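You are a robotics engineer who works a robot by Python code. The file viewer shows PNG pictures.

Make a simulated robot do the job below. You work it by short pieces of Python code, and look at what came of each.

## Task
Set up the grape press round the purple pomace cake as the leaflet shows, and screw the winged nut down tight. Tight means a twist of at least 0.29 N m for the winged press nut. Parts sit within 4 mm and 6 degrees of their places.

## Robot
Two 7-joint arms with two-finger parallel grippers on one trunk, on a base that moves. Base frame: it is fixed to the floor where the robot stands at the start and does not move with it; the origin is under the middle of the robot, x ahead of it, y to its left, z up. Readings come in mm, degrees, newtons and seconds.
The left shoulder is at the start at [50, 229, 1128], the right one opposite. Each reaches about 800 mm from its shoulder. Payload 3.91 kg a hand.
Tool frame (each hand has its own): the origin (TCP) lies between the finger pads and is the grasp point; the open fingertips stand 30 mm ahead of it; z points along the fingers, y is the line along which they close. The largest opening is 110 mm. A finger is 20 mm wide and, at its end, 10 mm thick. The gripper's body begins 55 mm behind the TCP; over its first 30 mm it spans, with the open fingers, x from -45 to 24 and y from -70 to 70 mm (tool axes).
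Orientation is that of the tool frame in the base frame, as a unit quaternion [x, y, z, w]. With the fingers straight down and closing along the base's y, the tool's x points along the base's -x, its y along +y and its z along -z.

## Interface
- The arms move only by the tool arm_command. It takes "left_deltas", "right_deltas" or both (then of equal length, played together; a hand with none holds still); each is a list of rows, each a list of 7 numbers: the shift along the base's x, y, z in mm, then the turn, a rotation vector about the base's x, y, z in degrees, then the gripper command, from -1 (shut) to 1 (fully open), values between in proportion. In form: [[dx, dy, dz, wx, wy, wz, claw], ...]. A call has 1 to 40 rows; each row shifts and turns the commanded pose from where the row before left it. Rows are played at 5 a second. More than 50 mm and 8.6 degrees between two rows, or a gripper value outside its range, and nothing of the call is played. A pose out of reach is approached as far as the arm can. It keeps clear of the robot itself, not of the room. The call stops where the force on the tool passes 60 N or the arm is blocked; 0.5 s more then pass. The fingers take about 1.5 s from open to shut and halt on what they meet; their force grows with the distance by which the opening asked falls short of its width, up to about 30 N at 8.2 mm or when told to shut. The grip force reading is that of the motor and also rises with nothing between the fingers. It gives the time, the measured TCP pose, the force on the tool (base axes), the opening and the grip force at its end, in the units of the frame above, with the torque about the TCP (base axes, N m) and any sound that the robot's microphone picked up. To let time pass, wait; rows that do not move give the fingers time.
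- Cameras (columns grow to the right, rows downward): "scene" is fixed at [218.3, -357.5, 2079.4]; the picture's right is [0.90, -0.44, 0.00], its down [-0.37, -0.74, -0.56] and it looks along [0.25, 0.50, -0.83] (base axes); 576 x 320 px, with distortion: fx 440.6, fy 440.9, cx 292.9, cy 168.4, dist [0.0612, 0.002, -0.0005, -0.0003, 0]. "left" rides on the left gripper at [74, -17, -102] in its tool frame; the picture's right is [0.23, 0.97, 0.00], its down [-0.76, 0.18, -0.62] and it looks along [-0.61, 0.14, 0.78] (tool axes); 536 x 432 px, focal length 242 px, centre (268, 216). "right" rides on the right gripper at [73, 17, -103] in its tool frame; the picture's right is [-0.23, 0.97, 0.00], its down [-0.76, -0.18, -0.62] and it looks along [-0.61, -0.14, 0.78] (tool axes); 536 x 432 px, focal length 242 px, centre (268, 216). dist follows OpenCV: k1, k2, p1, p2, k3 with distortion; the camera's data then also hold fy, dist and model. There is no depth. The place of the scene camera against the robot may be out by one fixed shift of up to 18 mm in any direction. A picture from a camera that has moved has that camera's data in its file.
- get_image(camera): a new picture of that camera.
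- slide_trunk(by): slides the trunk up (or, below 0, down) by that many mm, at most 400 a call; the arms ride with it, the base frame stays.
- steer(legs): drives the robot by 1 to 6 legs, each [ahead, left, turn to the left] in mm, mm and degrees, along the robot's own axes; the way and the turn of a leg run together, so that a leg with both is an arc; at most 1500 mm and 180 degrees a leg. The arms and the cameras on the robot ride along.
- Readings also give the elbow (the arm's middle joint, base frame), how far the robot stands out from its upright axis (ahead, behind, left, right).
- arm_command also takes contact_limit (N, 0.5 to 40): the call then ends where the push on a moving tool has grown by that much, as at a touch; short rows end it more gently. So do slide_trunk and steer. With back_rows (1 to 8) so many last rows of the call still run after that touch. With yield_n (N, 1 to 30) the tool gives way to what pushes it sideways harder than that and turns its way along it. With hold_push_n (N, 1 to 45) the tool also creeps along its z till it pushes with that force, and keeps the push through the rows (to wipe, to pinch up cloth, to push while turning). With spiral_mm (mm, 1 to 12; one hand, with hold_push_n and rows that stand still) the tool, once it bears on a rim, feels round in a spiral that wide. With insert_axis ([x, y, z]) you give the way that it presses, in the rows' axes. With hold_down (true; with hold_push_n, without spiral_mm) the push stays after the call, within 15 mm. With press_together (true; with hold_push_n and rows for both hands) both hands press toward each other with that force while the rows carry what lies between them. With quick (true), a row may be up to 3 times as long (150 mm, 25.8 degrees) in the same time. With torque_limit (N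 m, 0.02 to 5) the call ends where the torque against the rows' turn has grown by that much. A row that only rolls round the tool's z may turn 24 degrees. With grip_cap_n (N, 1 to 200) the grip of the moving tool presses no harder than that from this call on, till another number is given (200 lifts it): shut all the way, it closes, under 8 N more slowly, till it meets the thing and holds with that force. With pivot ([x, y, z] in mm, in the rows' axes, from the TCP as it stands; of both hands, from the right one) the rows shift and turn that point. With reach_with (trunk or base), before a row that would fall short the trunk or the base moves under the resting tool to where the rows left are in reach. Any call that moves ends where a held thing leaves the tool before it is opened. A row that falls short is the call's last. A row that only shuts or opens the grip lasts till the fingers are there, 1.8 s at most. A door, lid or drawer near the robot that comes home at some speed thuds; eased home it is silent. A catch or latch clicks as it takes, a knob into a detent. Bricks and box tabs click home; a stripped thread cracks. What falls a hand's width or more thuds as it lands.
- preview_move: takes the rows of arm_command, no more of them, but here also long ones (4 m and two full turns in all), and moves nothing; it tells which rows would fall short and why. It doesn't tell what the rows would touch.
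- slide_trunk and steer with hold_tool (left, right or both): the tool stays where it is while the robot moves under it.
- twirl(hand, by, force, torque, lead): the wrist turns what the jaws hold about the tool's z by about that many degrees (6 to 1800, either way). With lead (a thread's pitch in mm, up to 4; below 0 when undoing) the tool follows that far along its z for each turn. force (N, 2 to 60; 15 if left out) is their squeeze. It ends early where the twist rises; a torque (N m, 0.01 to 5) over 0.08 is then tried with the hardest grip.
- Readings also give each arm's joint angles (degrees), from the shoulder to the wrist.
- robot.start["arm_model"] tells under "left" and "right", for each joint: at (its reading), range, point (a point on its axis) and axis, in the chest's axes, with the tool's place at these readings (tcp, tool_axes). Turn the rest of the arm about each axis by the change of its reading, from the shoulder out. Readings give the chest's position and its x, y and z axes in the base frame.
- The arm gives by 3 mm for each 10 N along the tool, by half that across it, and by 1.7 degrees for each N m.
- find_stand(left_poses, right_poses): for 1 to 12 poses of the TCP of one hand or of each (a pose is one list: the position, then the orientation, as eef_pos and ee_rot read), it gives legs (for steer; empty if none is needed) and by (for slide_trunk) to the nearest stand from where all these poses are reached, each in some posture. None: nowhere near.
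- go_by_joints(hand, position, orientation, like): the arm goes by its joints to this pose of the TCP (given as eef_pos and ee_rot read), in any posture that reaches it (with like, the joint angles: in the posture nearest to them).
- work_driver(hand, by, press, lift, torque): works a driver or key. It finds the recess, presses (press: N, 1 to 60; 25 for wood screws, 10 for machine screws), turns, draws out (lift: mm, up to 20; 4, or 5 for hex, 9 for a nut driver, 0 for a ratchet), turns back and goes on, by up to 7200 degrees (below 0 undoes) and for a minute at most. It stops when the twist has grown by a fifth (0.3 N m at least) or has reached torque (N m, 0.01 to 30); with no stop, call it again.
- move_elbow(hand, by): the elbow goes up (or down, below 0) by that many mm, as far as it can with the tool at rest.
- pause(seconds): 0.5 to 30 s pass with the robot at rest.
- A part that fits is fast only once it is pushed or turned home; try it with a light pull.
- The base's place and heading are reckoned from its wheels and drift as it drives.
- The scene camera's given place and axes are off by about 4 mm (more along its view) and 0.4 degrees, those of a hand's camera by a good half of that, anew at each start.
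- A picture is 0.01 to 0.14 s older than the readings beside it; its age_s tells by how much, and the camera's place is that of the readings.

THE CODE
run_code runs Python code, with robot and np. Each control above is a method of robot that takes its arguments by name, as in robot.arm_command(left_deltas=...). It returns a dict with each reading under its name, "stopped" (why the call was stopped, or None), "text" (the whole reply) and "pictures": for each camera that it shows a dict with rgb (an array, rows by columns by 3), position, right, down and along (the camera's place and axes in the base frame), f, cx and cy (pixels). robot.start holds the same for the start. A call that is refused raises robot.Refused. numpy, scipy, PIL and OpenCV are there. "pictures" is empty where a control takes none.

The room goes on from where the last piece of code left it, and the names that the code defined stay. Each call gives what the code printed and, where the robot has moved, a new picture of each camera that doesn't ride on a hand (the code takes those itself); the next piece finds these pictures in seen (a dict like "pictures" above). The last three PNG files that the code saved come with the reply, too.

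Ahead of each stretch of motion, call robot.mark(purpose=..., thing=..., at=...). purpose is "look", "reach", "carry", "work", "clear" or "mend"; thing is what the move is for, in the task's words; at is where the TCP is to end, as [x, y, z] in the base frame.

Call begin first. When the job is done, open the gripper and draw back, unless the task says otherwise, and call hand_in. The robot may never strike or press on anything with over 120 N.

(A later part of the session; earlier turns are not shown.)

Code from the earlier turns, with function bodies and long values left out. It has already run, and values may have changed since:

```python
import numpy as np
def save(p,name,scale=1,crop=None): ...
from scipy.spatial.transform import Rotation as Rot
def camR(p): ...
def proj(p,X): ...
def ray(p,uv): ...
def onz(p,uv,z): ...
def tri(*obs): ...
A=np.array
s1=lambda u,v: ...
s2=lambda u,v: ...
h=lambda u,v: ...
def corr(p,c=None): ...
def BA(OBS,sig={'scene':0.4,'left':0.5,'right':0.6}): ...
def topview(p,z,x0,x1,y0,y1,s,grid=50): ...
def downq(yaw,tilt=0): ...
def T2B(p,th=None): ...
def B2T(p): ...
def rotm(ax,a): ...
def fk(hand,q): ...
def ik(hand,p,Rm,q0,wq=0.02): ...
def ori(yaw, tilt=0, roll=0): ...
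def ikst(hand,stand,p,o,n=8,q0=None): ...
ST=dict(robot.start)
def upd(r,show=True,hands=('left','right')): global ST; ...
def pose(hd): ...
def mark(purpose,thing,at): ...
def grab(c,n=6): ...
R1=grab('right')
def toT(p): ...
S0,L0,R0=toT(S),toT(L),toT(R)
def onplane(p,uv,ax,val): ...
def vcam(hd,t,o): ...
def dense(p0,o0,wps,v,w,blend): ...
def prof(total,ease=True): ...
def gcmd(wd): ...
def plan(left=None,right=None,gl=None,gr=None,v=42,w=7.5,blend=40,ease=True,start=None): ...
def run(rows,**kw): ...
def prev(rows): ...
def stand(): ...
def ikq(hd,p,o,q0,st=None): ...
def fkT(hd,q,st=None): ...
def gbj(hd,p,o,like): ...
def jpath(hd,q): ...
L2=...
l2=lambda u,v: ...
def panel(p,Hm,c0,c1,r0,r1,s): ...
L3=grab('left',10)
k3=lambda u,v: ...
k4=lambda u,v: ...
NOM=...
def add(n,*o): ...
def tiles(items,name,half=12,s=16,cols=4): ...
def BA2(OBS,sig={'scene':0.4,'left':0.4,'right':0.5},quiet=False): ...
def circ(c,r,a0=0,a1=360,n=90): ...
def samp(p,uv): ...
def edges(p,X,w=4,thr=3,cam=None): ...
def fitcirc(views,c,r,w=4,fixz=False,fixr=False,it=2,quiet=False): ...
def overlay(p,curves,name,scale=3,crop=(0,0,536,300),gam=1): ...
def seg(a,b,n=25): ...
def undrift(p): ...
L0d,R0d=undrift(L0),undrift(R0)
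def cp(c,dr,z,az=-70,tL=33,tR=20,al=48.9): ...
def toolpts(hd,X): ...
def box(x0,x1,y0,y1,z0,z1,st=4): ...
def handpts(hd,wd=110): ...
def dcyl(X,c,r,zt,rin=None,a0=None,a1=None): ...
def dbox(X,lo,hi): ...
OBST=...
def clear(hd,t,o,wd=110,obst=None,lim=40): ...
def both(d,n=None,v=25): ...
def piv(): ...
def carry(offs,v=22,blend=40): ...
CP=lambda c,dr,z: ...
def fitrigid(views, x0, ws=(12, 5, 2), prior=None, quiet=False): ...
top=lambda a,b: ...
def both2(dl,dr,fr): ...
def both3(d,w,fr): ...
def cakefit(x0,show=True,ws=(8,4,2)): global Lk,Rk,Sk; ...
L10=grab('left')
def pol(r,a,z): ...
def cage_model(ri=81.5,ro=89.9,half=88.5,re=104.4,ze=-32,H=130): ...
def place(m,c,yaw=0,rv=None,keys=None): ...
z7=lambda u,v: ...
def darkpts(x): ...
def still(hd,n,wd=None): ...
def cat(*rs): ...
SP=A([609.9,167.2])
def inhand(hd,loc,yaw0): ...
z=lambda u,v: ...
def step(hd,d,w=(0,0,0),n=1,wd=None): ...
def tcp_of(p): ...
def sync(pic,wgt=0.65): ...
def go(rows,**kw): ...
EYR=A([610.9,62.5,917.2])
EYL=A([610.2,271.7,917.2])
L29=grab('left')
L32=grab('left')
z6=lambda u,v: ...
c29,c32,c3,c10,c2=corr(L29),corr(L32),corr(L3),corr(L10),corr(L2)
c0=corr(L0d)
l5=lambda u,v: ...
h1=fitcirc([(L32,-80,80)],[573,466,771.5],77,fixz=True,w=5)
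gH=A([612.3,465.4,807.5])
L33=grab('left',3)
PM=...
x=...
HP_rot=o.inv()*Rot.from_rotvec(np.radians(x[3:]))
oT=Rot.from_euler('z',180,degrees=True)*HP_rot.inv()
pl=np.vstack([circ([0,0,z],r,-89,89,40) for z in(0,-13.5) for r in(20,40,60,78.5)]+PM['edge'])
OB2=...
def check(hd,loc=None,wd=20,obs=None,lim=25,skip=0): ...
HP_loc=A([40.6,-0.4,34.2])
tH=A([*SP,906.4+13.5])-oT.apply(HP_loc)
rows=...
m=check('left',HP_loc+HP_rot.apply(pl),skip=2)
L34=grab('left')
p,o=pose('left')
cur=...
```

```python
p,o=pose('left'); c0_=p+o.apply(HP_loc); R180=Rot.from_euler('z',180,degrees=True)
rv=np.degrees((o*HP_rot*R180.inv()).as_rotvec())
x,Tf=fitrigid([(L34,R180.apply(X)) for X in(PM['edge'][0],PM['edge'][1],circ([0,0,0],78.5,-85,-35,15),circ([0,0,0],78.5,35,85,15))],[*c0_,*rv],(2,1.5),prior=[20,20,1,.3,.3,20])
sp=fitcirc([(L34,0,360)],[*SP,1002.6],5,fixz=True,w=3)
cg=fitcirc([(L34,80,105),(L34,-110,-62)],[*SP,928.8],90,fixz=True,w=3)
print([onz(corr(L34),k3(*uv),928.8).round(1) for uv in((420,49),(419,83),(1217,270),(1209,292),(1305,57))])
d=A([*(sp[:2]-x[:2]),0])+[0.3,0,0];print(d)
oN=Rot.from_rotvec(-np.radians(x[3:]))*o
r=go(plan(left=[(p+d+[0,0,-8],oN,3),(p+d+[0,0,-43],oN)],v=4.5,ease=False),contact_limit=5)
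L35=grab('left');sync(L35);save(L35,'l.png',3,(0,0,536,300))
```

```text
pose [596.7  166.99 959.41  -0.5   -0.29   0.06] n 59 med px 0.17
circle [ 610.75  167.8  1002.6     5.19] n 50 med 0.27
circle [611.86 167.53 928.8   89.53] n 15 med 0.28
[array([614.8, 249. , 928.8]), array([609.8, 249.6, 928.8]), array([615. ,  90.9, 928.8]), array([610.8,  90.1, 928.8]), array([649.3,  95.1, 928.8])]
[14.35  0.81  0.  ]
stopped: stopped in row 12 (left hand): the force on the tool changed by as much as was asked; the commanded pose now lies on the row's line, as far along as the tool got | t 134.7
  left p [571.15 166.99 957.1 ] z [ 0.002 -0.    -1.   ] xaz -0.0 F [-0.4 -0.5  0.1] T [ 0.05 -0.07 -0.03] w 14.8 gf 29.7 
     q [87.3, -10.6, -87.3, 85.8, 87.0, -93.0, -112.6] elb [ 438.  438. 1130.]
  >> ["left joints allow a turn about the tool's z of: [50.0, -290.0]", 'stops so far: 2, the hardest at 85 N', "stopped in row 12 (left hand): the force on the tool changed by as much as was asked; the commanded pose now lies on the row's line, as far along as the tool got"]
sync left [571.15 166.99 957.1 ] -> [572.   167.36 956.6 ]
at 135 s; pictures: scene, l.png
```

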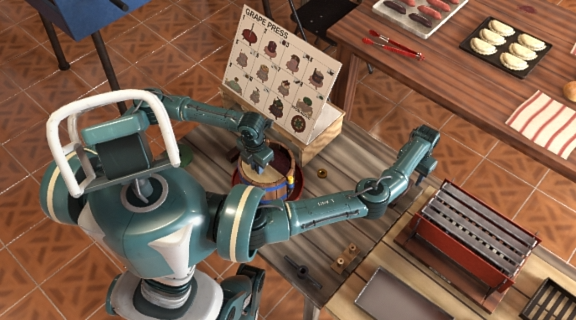

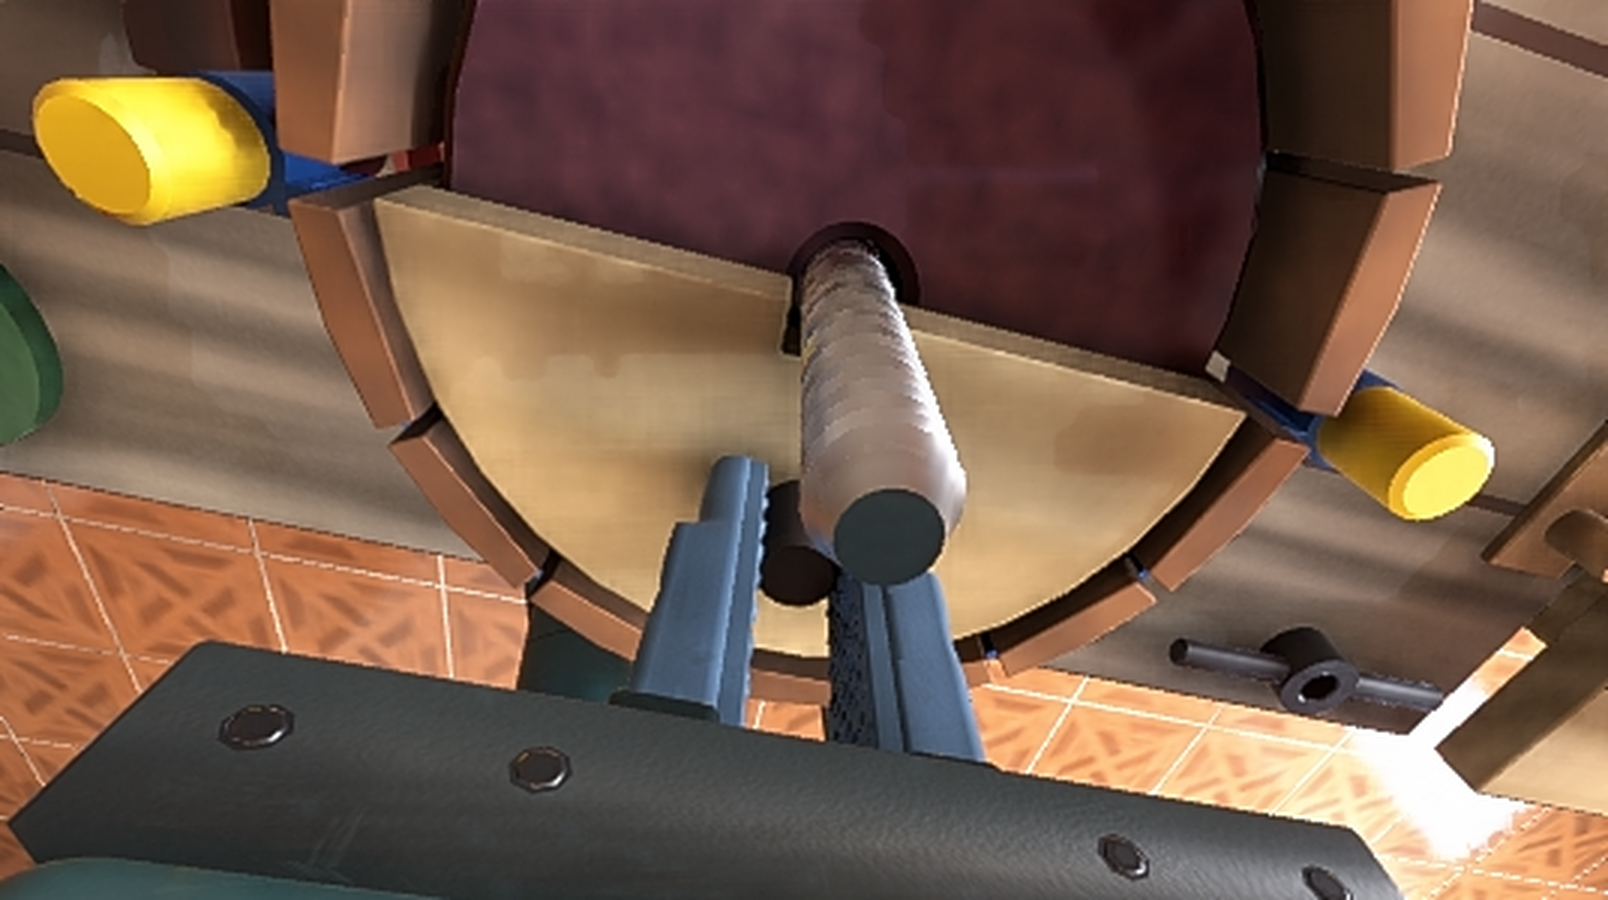

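```python
p,o=pose('left'); c0_=p+o.apply(HP_loc)
x,Tf=fitrigid([(L35,R180.apply(X)) for X in(PM['edge'][0],PM['edge'][1],circ([0,0,0],78.5,-85,-35,15),circ([0,0,0],78.5,35,85,15))],[*c0_,0,0,0],(2,1.5),prior=[20,20,1,.3,.3,20])
sp=fitcirc([(L35,0,360)],onz(corr(L35),k3(889,536),1002.6),5,fixz=True,w=3)
d=np.clip(A([*(sp[:2]-x[:2]),0]),-2,2);print(d)
r=go(cat(step('left',d+[0,0,0]),step('left',[0,0,-4.5],n=3)),contact_limit=6)
L36=grab('left');sync(L36);save(L36,'l.png',2,(0,0,536,300))
```

```text
pose [613.24 167.8  923.11  -0.     0.04   0.18] n 60 med px 0.13
circle [ 613.14  168.24 1002.6     4.95] n 72 med 0.04
[-0.11  0.44  0.  ]
stopped: stopped in row 4 (left hand): the force on the tool changed by as much as was asked; the commanded pose now lies on the row's line, as far along as the tool got | t 136.2
  left p [571.31 167.14 957.1 ] z [ 0.002  0.002 -1.   ] xaz -0.0 F [-0.2  0.4  0.2] T [-0.06 -0.05  0.01] w 14.8 gf 30.0 
     q [87.3, -10.7, -87.3, 85.7, 87.0, -93.1, -112.7] elb [ 438.  438. 1130.]
  >> ["left joints allow a turn about the tool's z of: [60.0, -290.0]", 'stops so far: 2, the hardest at 85 N', "stopped in row 4 (left hand): the force on the tool changed by as much as was asked; the commanded pose now lies on the row's line, as far along as the tool got"]
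sync left [571.31 167.14 957.1 ] -> [572.15 167.51 956.59]
at 136 s; pictures: scene, l.png
```

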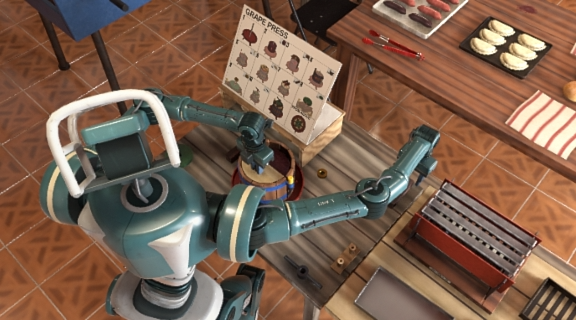

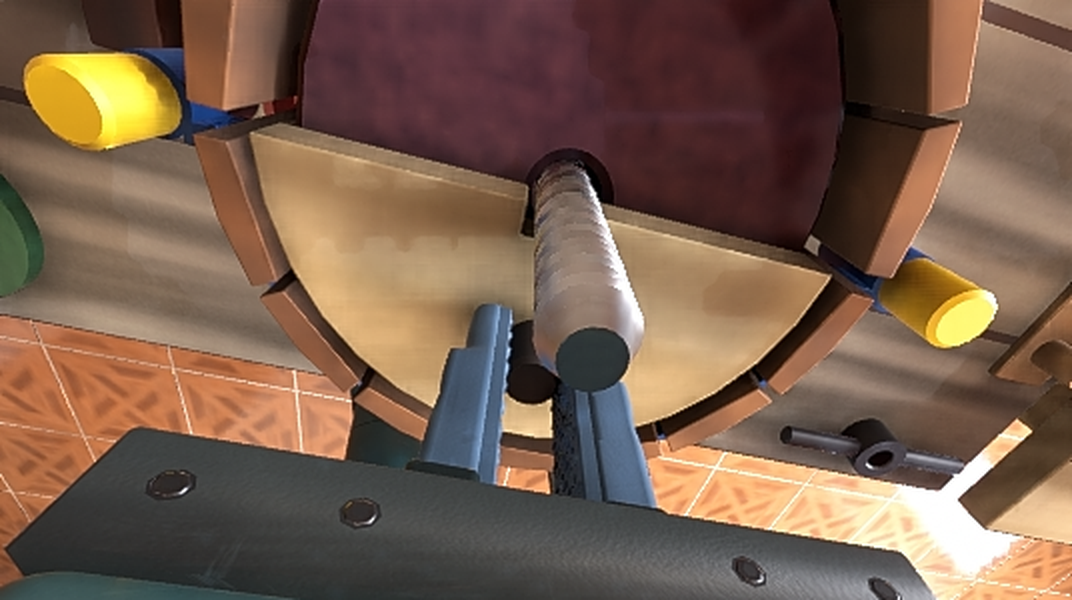

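```python
K2=A([820,422.3,790]); oS=ori(-15,69,180); dS=oS.apply([0,0,1.]); dh=A([*dS[:2],0])/np.linalg.norm(dS[:2])
gS=K2-20*dS; preS=gS-75*dh+[0,0,8]; print(gS,preS)
p,o=pose('left')
wp=[(p+[-4,0,48],o,20),([560,290,1020],ori(-5,8,180),60),([650,440,900],ori(-12,45,180),60),(preS,oS)]
rows=plan(left=wp+[(gS,oS)],gl=40,v=32); check('left',wd=40,skip=1); prev(rows)
q=A(ST['left_joint angles'])
for t,oo in list(zip(*plan.tr['left']))[::2]:
    q,e,el=ikq('left',t,oo,q); print(t.round(),q,e,el)
```

```text
[801.96 427.13 797.17] [729.52 446.54 805.17]
{'body-spindle': (22, [571.0, 168.0, 969.0]), 'body-table': (15, [802.0, 427.0, 797.0]), 'fing-table': (18, [802.0, 427.0, 797.0]), 'body-blk1': (17, [802.0, 427.0, 797.0]), 'body-shelf': (19, [802.0, 427.0, 797.0]), 'cam-shelf': (6, [802.0, 427.0, 797.0]), 'cam-leaf': (8, [802.0, 427.0, 797.0])}
20 rows; every row is in reach
[572. 168. 957.] [  87.  -11.  -87.   85.   87.  -93. -113.] 0.0 [ 438.  436. 1132.]
[569. 169. 993.] [  91.  -11.  -83.   86.   90.  -96. -112.] 0.0 [ 438.  437. 1150.]
[ 564.  224. 1012.] [  92.   -0.  -82.   95.   89.  -97. -115.] 0.0 [ 419.  490. 1158.]
[ 567.  284. 1010.] [  91.   11.  -81.  102.   86.  -94. -123.] 0.0 [ 389.  542. 1153.]
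[587. 335. 984.] [  87.   22.  -83.  109.   75.  -84. -129.] 0.0 [ 350.  586. 1131.]
[613. 379. 949.] [  81.   30.  -85.  109.   63.  -70. -136.] 0.0 [ 313.  613. 1103.]
[641. 419. 913.] [  74.   36.  -87.  106.   52.  -53. -142.] 0.0 [ 281.  626. 1073.]
[677. 441. 868.] [  65.   35.  -86.   96.   40.  -34. -144.] 0.0 [ 269.  618. 1033.]
[717. 445. 822.] [  53.   28.  -79.   79.   29.  -14. -146.] 0.0 [276. 584. 979.]
[772. 435. 800.] [  56.   16.  -84.   58.   30.   -2. -146.] 0.0 [327. 541. 978.]
[802. 427. 797.] [  61.    9.  -91.   45.   32.    4. -141.] 0.0 [361. 513. 993.]
at 136 s; pictures: scene
```

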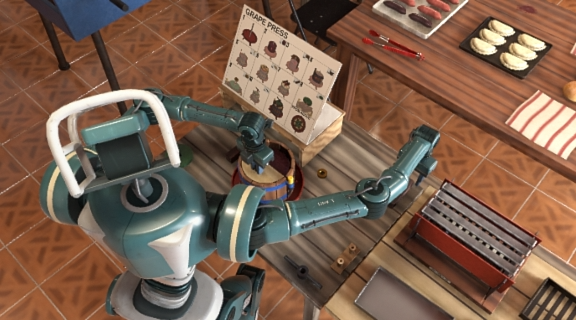

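```python
mark('clear','half plate',p+[-4,0,48])
go(still('left',1,36))
preS=gS-75*dh+[0,0,16]
mark('reach','half plate under the shelf',gS)
p,o=pose('left')
go(plan(left=[(p+[-4,0,48],o,20),([560,290,1020],ori(-5,8,180),60),([645,445,905],ori(-13,50,180),60),(preS,oS)],gl=44,v=30))
L37=grab('left');S37=grab('scene');sync(L37)
def camcube(hd,s=14,dp=30):
    n=NOM[hd]; return n['position']+box(-s,s,-s,s,-dp,2)@camR(n)
overlay(L37,[circ([820,422.3,796],8,n=20),circ([820,422.3,774],8,n=20),seg([755,300,868],[755,560,868],40),seg([755,300,881],[755,560,881],40)],'l.png',3)
overlay(S37,[toolpts('left',camcube('left'))],'s.png',9,(180,85,310,205))
```

```text
stopped: None | t 136.9
  left p [571.31 167.14 957.1 ] z [ 0.002  0.002 -1.   ] xaz -0.0 F [-0.2  0.1  0.3] T [ 0.04 -0.03  0.  ] w 36.0 gf 0.1 
     q [87.3, -10.7, -87.3, 85.7, 87.0, -93.1, -112.7] elb [ 438.  438. 1130.]
  >> ["left joints allow a turn about the tool's z of: [60.0, -290.0]", 'stops so far: 2, the hardest at 85 N']
stopped: None | t 141.3
  left p [729.6  445.93 812.3 ] z [ 0.901 -0.241 -0.362] xaz -15.4 F [0.5 0.9 0.3] T [-0.01 -0.02  0.01] w 44.2 gf 0.0 
     q [51.9, 25.3, -78.6, 72.8, 22.9, -7.4, -142.9] elb [282. 572. 968.]
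  >> ["left joints allow a turn about the tool's z of: [160.0, -240.0]", 'stops so far: 2, the hardest at 85 N']
sync left [729.6  445.93 812.3 ] -> [729.12 445.61 812.39]
at 141 s; pictures: scene, l.png, s.png
```

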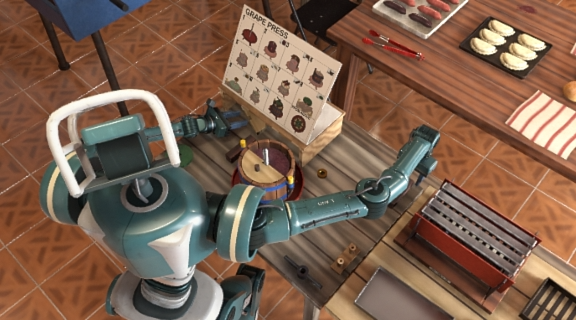

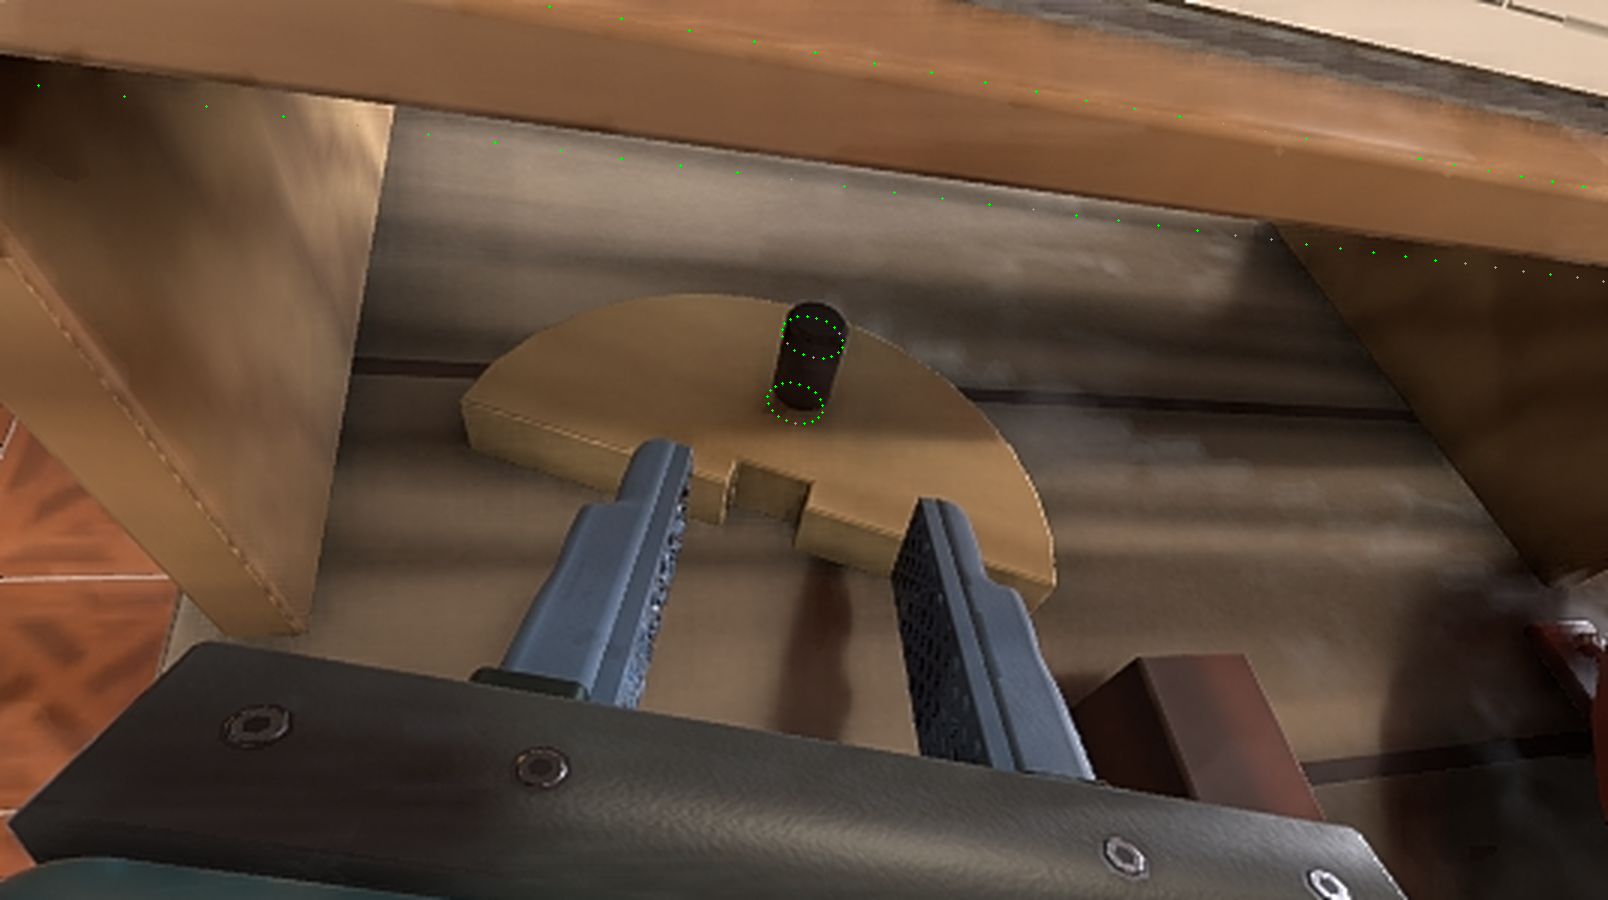

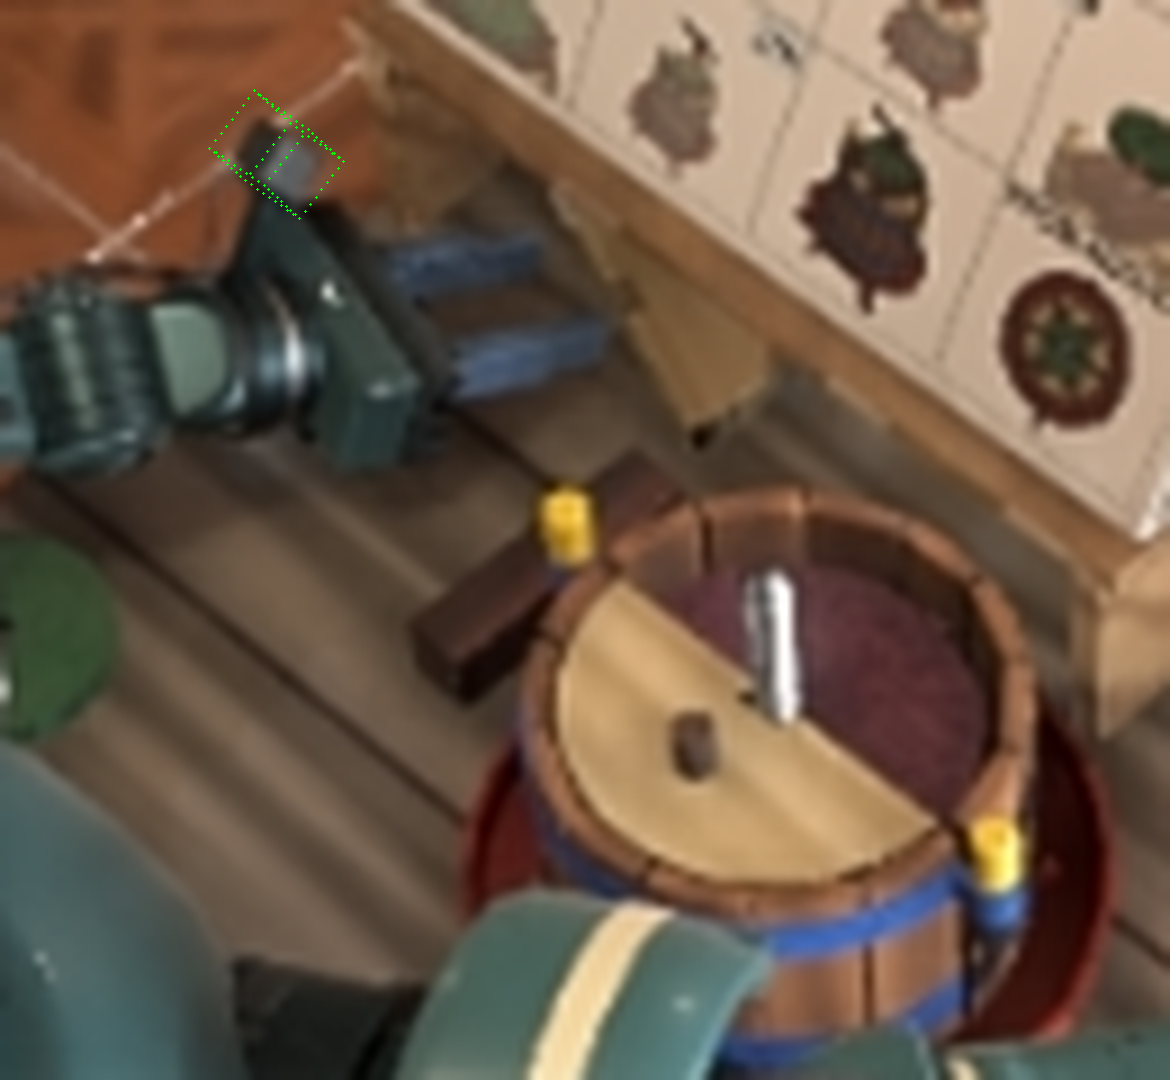

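```python
c37=corr(L37); kt=tri((c37,k3(817,323)),(c29,z6(1005,648)),(c3,k3(1356,360)),(c10,k3(1571,200)));print(kt,onplane(c37,k3(817,323),0,821))
K2=onplane(c37,k3(817,323),0,821)-[0,0,7]; gS=K2-20*dS;print(gS)
r=go(plan(left=[(gS-45*dh+[0,0,3],oS,20),(gS-22*dh+[0,0,1],oS)],v=14))
r=go(plan(left=[(gS,oS)],v=5,ease=False,gl=40),contact_limit=4)
if r['stopped'] is None: go(still('left',1,0))
L38=grab('left',3);sync(L38);save(L38,'l.png',2,(0,0,536,300))
```

```text
(array([818.23, 422.95, 799.88]), [array([-0.8,  1.9]), array([0.1, 0.6]), array([ 0.1, -0.5]), array([-0.1,  1.3])]) [821.   421.74 799.45]
[802.96 426.57 799.62]
stopped: None | t 142.8
  left p [781.85 433.41 801.8 ] z [ 0.9   -0.242 -0.362] xaz -15.2 F [0.5 0.4 0.2] T [ 0.01 -0.02 -0.02] w 44.2 gf 0.1 
     q [58.2, 13.9, -86.5, 54.3, 26.3, -0.2, -139.7] elb [338. 533. 985.]
  >> ["left joints allow a turn about the tool's z of: [170.0, -360.0]", 'stops so far: 2, the hardest at 85 N']
stopped: None | t 144.2
  left p [802.54 428.37 800.7 ] z [ 0.9   -0.244 -0.362] xaz -15.0 F [ 0.7  0.6 -0.2] T [ 0.01 -0.01  0.  ] w 39.8 gf 0.0 
     q [61.3, 8.3, -91.8, 45.0, 28.1, 3.8, -136.2] elb [367. 510. 995.]
  >> ["left joints allow a turn about the tool's z of: [120.0, -340.0]", 'stops so far: 2, the hardest at 85 N']
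stopped: None | t 145.0
  left p [802.56 428.15 800.9 ] z [ 0.901 -0.24  -0.361] xaz -14.7 F [-0.4 -0.5  1.1] T [ 0.01 -0.01  0.02] w 15.0 gf 29.8 
     q [61.2, 8.3, -91.8, 45.0, 28.1, 3.8, -136.3] elb [364. 511. 993.]
  >> ["left joints allow a turn about the tool's z of: [120.0, -340.0]", 'stops so far: 2, the hardest at 85 N']
sync left [802.56 428.15 800.9 ] -> [802.61 427.92 800.06]
at 145 s; pictures: scene, l.png
```

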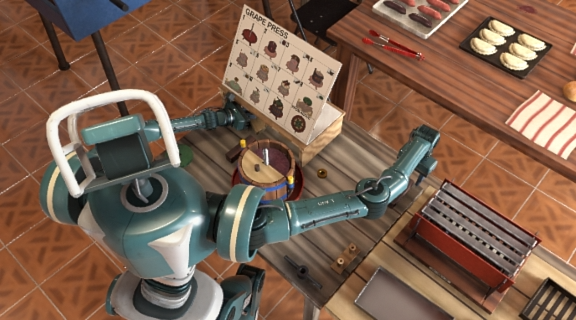

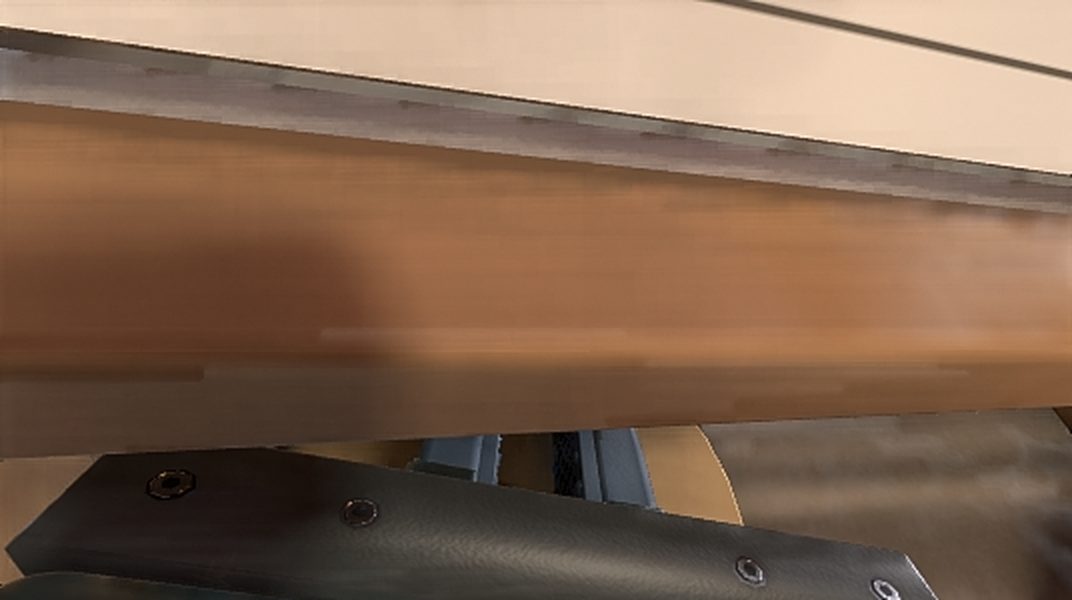

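```python
p,o=pose('left'); OB2['green']=lambda X:dcyl(X,A([490.5,503]),51,772)
plate_w=Rot.from_euler('z',-22.8,degrees=True).apply(pl)+[784,437.3,774]; loc=o.inv().apply(plate_w-p)
pe=p+[-178,42,0]
rows=plan(left=[(p+[-4,4,6],o,3),(p+[-34,20,7],o,10),(p+[-90,22,7],o,20),(pe+[0,0,7],o,5),(pe+[0,0,0.3],o)],v=12)
m=check('left',loc,wd=16,skip=2)
mark('carry','half plate under the shelf',pe)
assert all(v[0]>=4 for k,v in m.items() if k!='load-table')
go(rows)
L39=grab('left',3);sync(L39);save(L39,'l.png',2,(0,0,536,300))
```

```text
{'body-shelf': (14, [793.0, 435.0, 806.0]), 'body-table': (19, [625.0, 470.0, 800.0]), 'cam-shelf': (19, [793.0, 435.0, 806.0]), 'cam-leaf': (20, [793.0, 435.0, 806.0]), 'load-blk1': (8, [748.0, 449.0, 807.0]), 'load-table': (1, [625.0, 470.0, 800.0]), 'load-shelf': (14, [748.0, 449.0, 807.0]), 'body-green': (14, [625.0, 470.0, 800.0]), 'fing-table': (21, [625.0, 470.0, 800.0])}
stopped: None | t 149.1
  left p [624.62 471.37 799.3 ] z [ 0.903 -0.241 -0.357] xaz -14.6 F [-0.5 -0.5  0.3] T [0.12 0.05 0.02] w 15.0 gf 29.8 
     q [36.0, 41.1, -67.5, 92.7, 18.4, -8.4, -146.8] elb [177. 599. 952.]
  >> ["left joints allow a turn about the tool's z of: [150.0, -260.0]", 'stops so far: 2, the hardest at 85 N']
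sync left [624.62 471.37 799.3 ] -> [625.79 469.6  799.85]
at 149 s; pictures: scene, l.png
```

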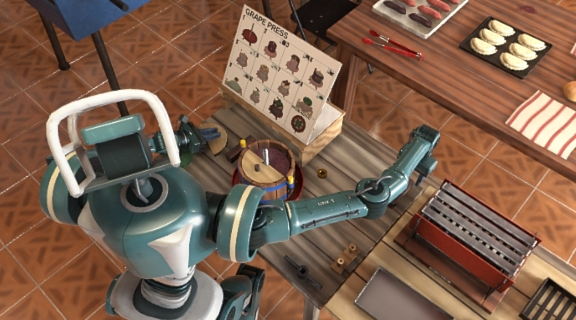

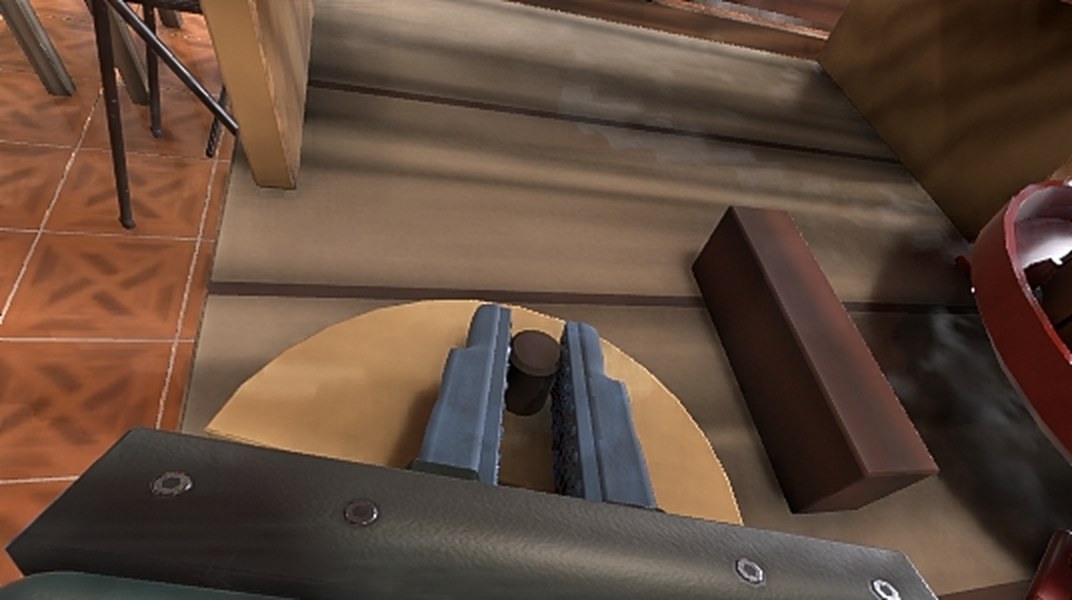

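```python
kn=onz(corr(L39),h(536,352),799);print(kn)
oV=ori(-6,0,180); gV=A([kn[0]-0.5,kn[1],808.5])
mark('reach','half plate',gV)
go(still('left',1,40))
mid=ori(-11,35,180)
rows=plan(left=[(A([kn[0],kn[1],800])-20*mid.apply([0,0,1.]),mid,10),(gV+[0,0,8],ori(-6,4,180),4),(gV,oV)],v=10,w=7); m=check('left',wd=40)
go(rows)
L40=grab('left',3);sync(L40);save(L40,'l.png',3,(0,0,536,300))
```

```text
[644.12 464.21 799.  ]
stopped: None | t 149.8
  left p [625.89 471.31 799.7 ] z [ 0.903 -0.241 -0.357] xaz -14.6 F [-0.1  0.1  0.8] T [-0.03  0.01 -0.01] w 39.8 gf 0.0 
     q [35.9, 41.0, -67.5, 92.5, 18.4, -8.3, -146.9] elb [177. 599. 952.]
  >> ["left joints allow a turn about the tool's z of: [150.0, -260.0]", 'stops so far: 2, the hardest at 85 N']
{'fing-table': (19, [644.0, 464.0, 808.0]), 'body-table': (18, [626.0, 471.0, 800.0]), 'body-green': (13, [626.0, 471.0, 800.0]), 'cam-leaf': (19, [644.0, 464.0, 808.0]), 'cam-shelf': (20, [644.0, 464.0, 808.0])}
stopped: None | t 152.6
  left p [642.71 460.81 808.1 ] z [-0.003  0.005 -1.   ] xaz -6.1 F [0.5 0.4 0.7] T [ 0.01 -0.    0.  ] w 39.8 gf 0.1 
     q [73.4, 15.1, -90.1, 64.9, 77.0, -79.3, -163.9] elb [ 364.  556. 1058.]
  >> ["left joints allow a turn about the tool's z of: [0.0, -360.0]", 'stops so far: 2, the hardest at 85 N']
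sync left [642.71 460.81 808.1 ] -> [643.   461.33 808.77]
at 153 s; pictures: scene, l.png
```

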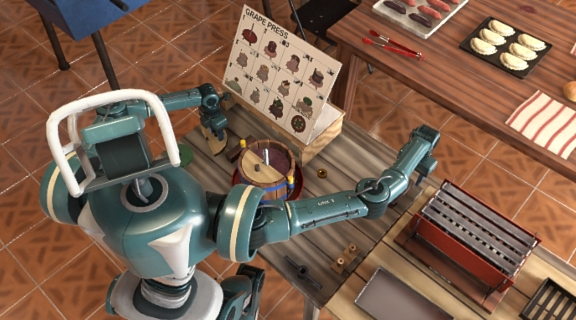

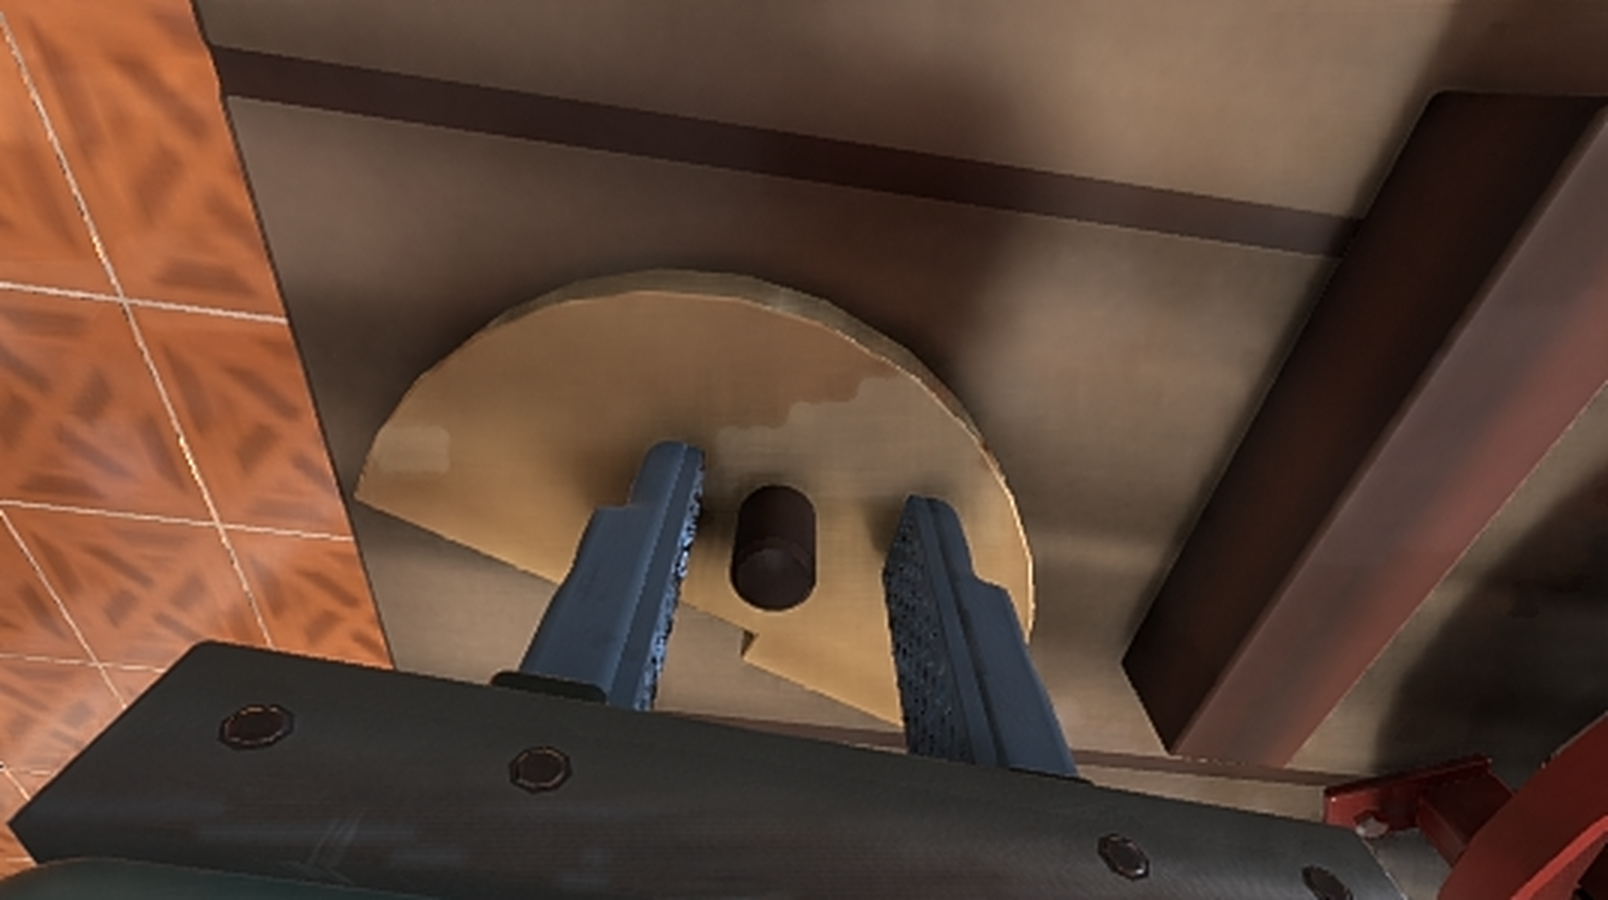

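```python
go(cat(step('left',[0,3.6,0]),still('left',1,0)))
L41=grab('left',3);sync(L41); p,o=pose('left')
segs=lambda P_:[(P_,circ([0,0,0],78.5,-75,-30,15)),(P_,circ([0,0,0],78.5,62,88,12)),(P_,seg([1,38,0],[1,75,0],14)),(P_,seg([1,-45,0],[1,-22,0],10))]
x,Tf=fitrigid(segs(L41),[606.5,480.2,775,0,0,-22.8],(6,3,1.5),prior=[20,20,1,.1,.1,20])
tp,op=tcp_of(L41)
HP_loc=op.inv().apply(x[:3]-tp); HP_rot=op.inv()*Rot.from_rotvec(np.radians(x[3:]));print(HP_loc)
overlay(L41,[Tf(X) for k in PM for X in PM[k]],'l0.png',2)
oT=HP_rot.inv(); tH=A([611.5,167.5,922.5])-oT.apply(HP_loc);print(tH)
assert abs(np.hypot(*HP_loc[:2])-40)<3
mark('carry','half plate',tH)
rows=plan(left=[(p+[0,0,70],o,30),([655,425,990],oT,60),([672,300,1016],oT,40),([674,190,1008],oT,18),(tH+[13,0,36],oT)],v=30)
m=check('left',HP_loc+HP_rot.apply(pl),skip=2)
assert min(v[0] for v in m.values())>=8
go(rows)
L42=grab('left');S42=grab('scene');sync(L42)
tp,op=tcp_of(L42); cur=[tp+op.apply(HP_loc+HP_rot.apply(X)) for k in PM for X in PM[k]]+[circ([611.5,167.5,928.8],90.2),circ([611.5,167.5,1002.6],5,n=16),circ([611.5,167.5,960],8,n=16)]
overlay(L42,cur,'l.png',3);overlay(S42,cur,'s.png',10,(215,110,320,205))
```

```text
stopped: None | t 153.5
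  left p [642.42 465.54 808.6 ] z [-0.001  0.004 -1.   ] xaz -6.1 F [ 0.7  0.1 -0.1] T [-0.02  0.02  0.03] w 14.4 gf 30.2 
     q [74.3, 15.4, -91.6, 64.7, 78.3, -78.3, -164.2] elb [ 367.  554. 1065.]
  >> ["left joints allow a turn about the tool's z of: [0.0, -360.0]", 'stops so far: 2, the hardest at 85 N']
sync left [642.42 465.54 808.6 ] -> [642.68 465.19 809.16]
pose [603.82 480.69 775.76  -0.01   0.   -22.17] n 51 med px 0.15
[-40.54 -11.24  33.66]
[653.53 167.68 956.2 ]
{'load-pinL': (15, [663.0, 365.0, 1002.0]), 'load-spindle': (10, [669.0, 175.0, 998.0]), 'load-cage': (16, [667.0, 168.0, 992.0]), 'load-pinR': (21, [667.0, 168.0, 992.0])}
stopped: None | t 157.4
  left p [667.41 167.45 993.4 ] z [ 0.006  0.006 -1.   ] xaz 15.8 F [ 0.7 -0.9 -1.7] T [ 0.01 -0.03 -0.01] w 14.4 gf 29.9 
     q [90.7, -22.8, -83.7, 53.0, 86.4, -95.2, -117.2] elb [ 449.  373. 1158.]
  >> ["left joints allow a turn about the tool's z of: [50.0, -290.0]", 'the trunk leant on something, up to 8 N', 'stops so far: 2, the hardest at 85 N']
sync left [667.41 167.45 993.4 ] -> [668.22 167.2  993.29]
at 157 s; pictures: scene, l0.png, l.png, s.png
```

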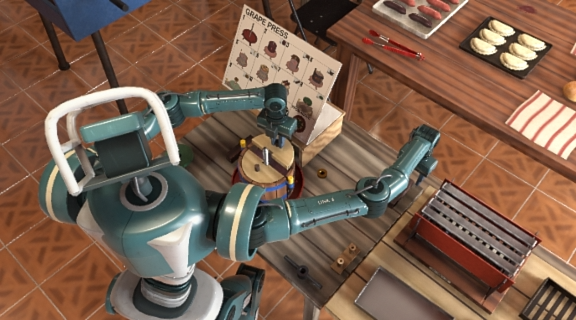

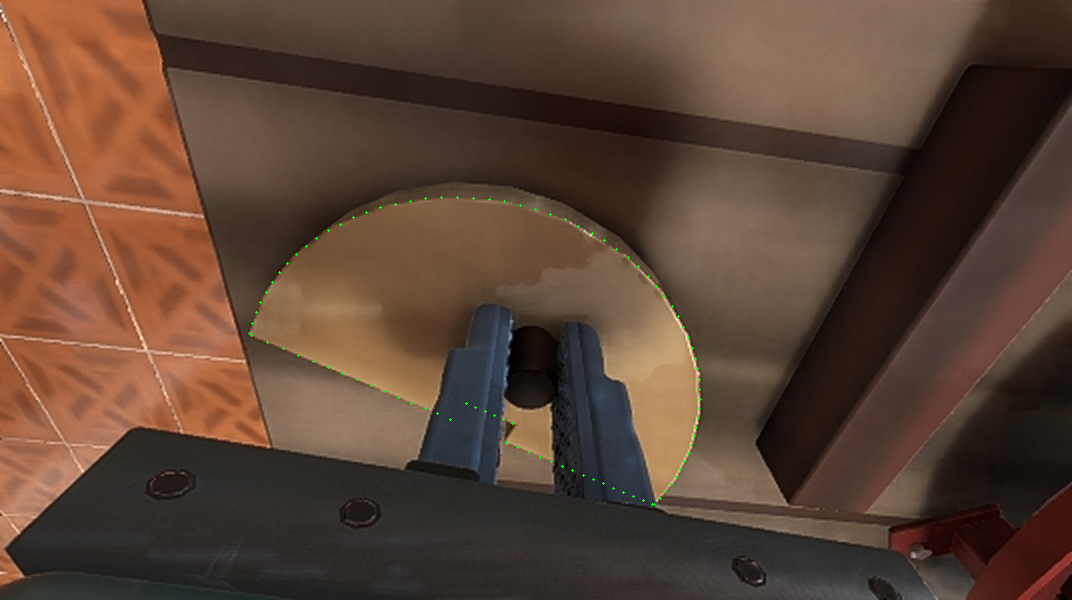

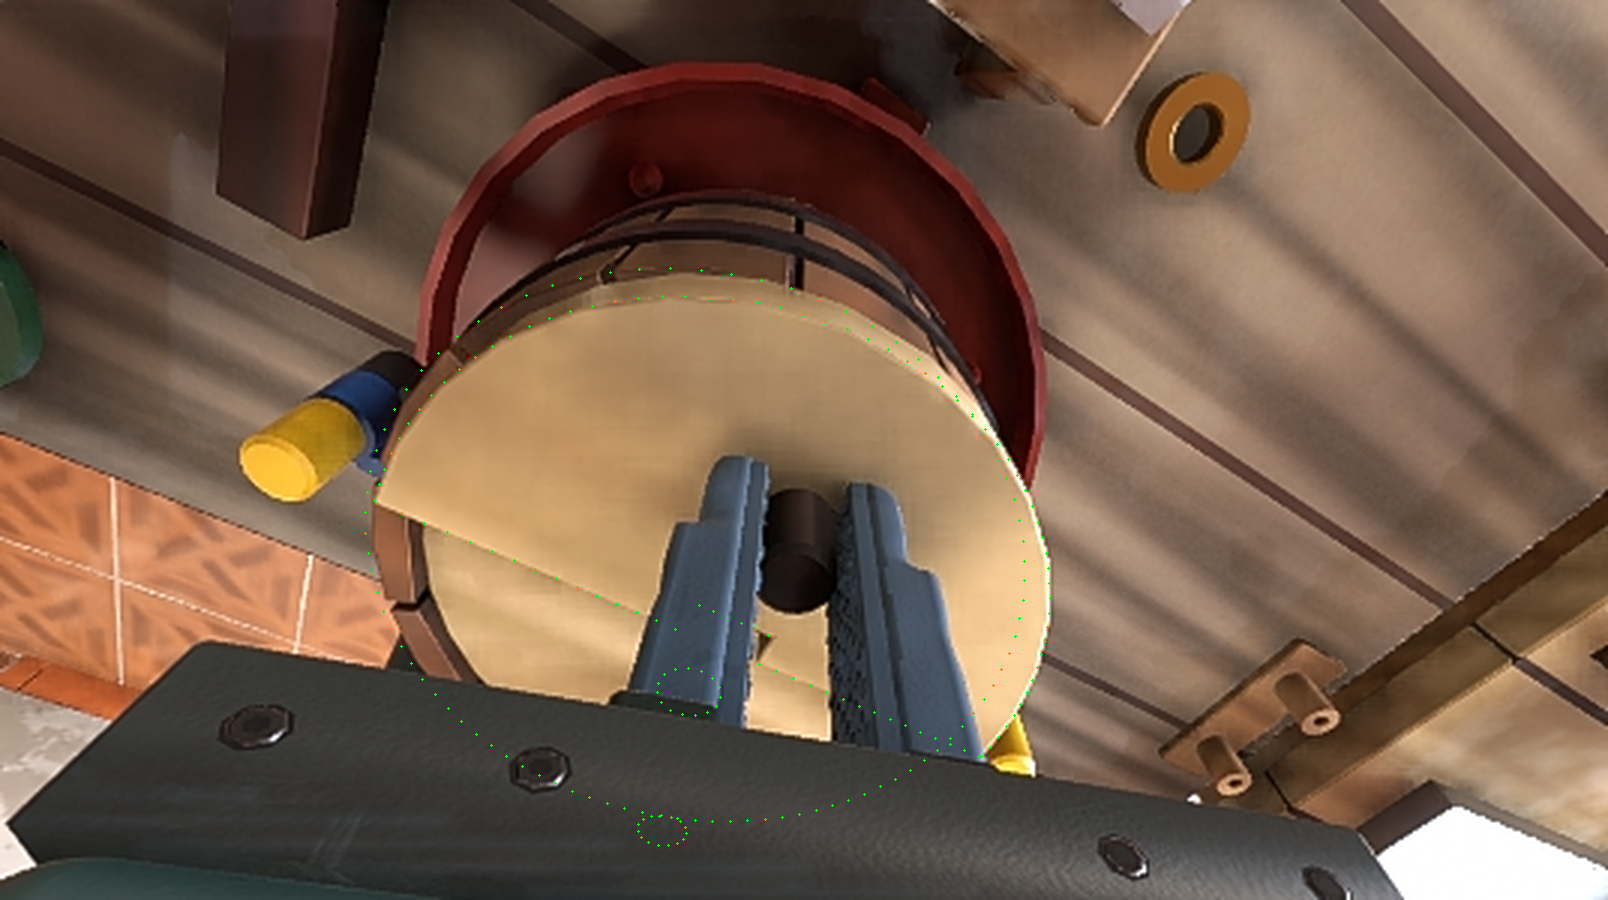

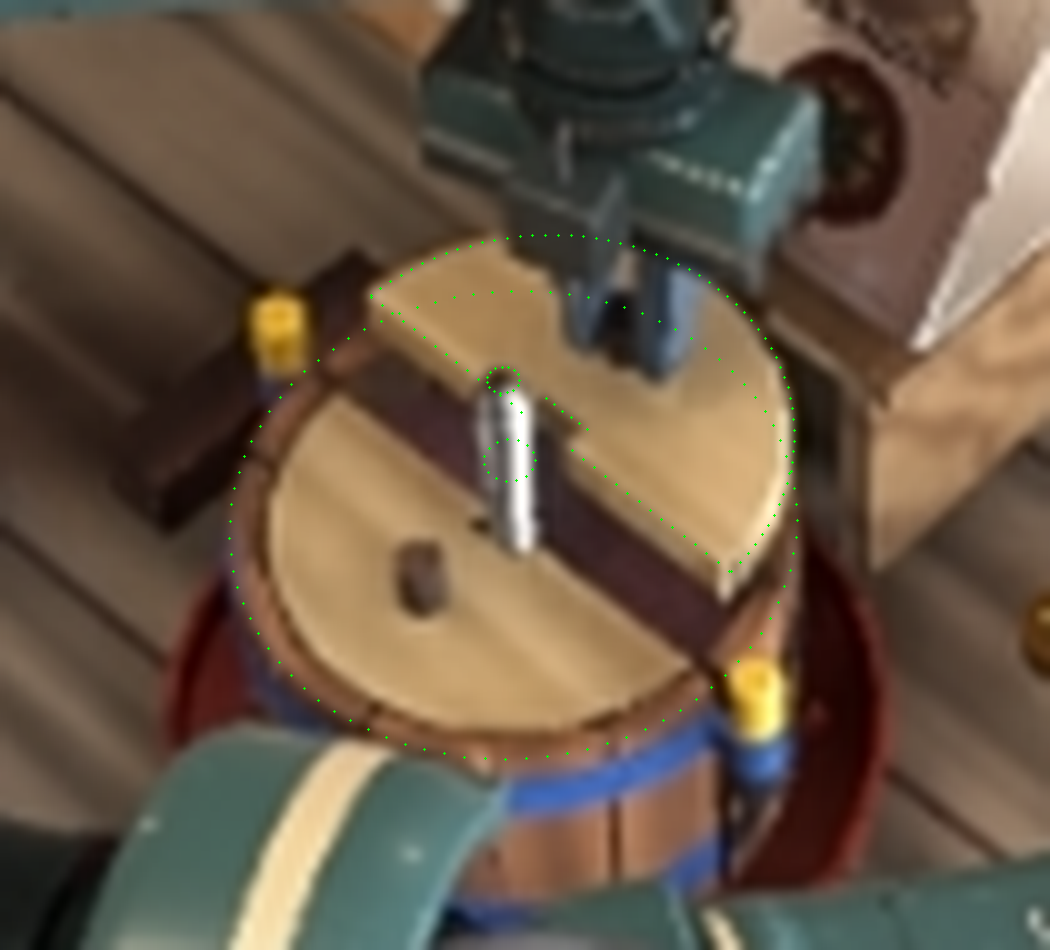

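```python
print(ST['text']);print(stand())
save(S42,'s.png',4,(20,50,330,320))
c42=corr(L42)
pn=fitcirc([(L42,0,360)],onz(c42,k3(278,468),944),7.5,fixz=True,w=3)
pn0=fitcirc([(L36,0,360)],onz(corr(L36),h(62,105),944),7,fixz=True,w=3)
print([onz(c42,k3(*uv),928.8).round(1) for uv in((392,607),(418,603))],[onz(corr(L35),k3(*uv),928.8).round(1) for uv in((384,435),(410,430))])
print('washer',onz(c42,k3(1197,133),770.3),'peg',onz(c42,k3(644,181),811))
p,o=pose('left')
for d in ([-14,0,0],[-14,0,-37]): print(ikq('left',p+d,o,ST['left_joint angles']))
```

```text
clock: 157.4
left_eef_pos: [559.6, 400.4, 993.4]
left_ee_rot: [0.947, 0.32, 0.003, -0.003]
left_contact_force: [1.0, -0.6, -1.7]
left_wrist_torque: [0.02, -0.02, -0.01]
left_grip_width: 14.4
left_grip_force: 29.9
left_joint angles: [90.7, -22.8, -83.7, 53.0, 86.4, -95.2, -117.2]
left_elbow: [280.6, 511.9, 1157.7]
right_eef_pos: [923.6, 162.4, 879.5]
right_ee_rot: [-0.181, 0.984, -0.002, 0.001]
right_contact_force: [-0.1, 0.1, -0.4]
right_wrist_torque: [0.0, -0.01, 0.0]
right_grip_width: 55.5
right_grip_force: 0.0
right_joint angles: [78.6, 63.0, -88.8, 41.1, -86.8, 80.2, -172.8]
right_elbow: [652.8, 39.8, 1120.4]
left joints allow a turn about the tool's z of: [50.0, -290.0]
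the trunk leant on something, up to 8 N
trunk travel left (down, up): [-365.0, 138.0]
robot x, y, heading: [138.8, 203.4, 50.2]
stands out: [523.0, 295.0, 295.0, 688.0]
chest position: [138.8, 199.9, 1151.4]
chest axes: [[0.6391, 0.7691, 0.0], [-0.7691, 0.6391, 0.0], [0.0, 0.0, 1.0]]
stops so far: 2, the hardest at 85 N
[np.float64(202.40555365809203), np.float64(135.12010157027424), 28.700000000000003, np.float64(1151.3999999999999)]
circle [614.33 270.64 944.     7.98] n 72 med 0.06
circle [613.33 271.92 944.     6.53] n 72 med 0.06
[array([572.9, 245.9, 928.8]), array([577.9, 239.7, 928.8])] [array([573.8, 247. , 928.8]), array([575.9, 242.2, 928.8])]
washer [787.39  67.77 770.3 ] peg [682.24 234.86 811.  ]
(array([  95.,  -20.,  -90.,   59.,   94.,  -91., -114.]), np.float64(1.9), array([ 445.,  387., 1176.]))
(array([  89.,  -20.,  -90.,   59.,   89.,  -90., -114.]), np.float64(1.6), array([ 446.,  387., 1147.]))
at 157 s; pictures: s.png
```

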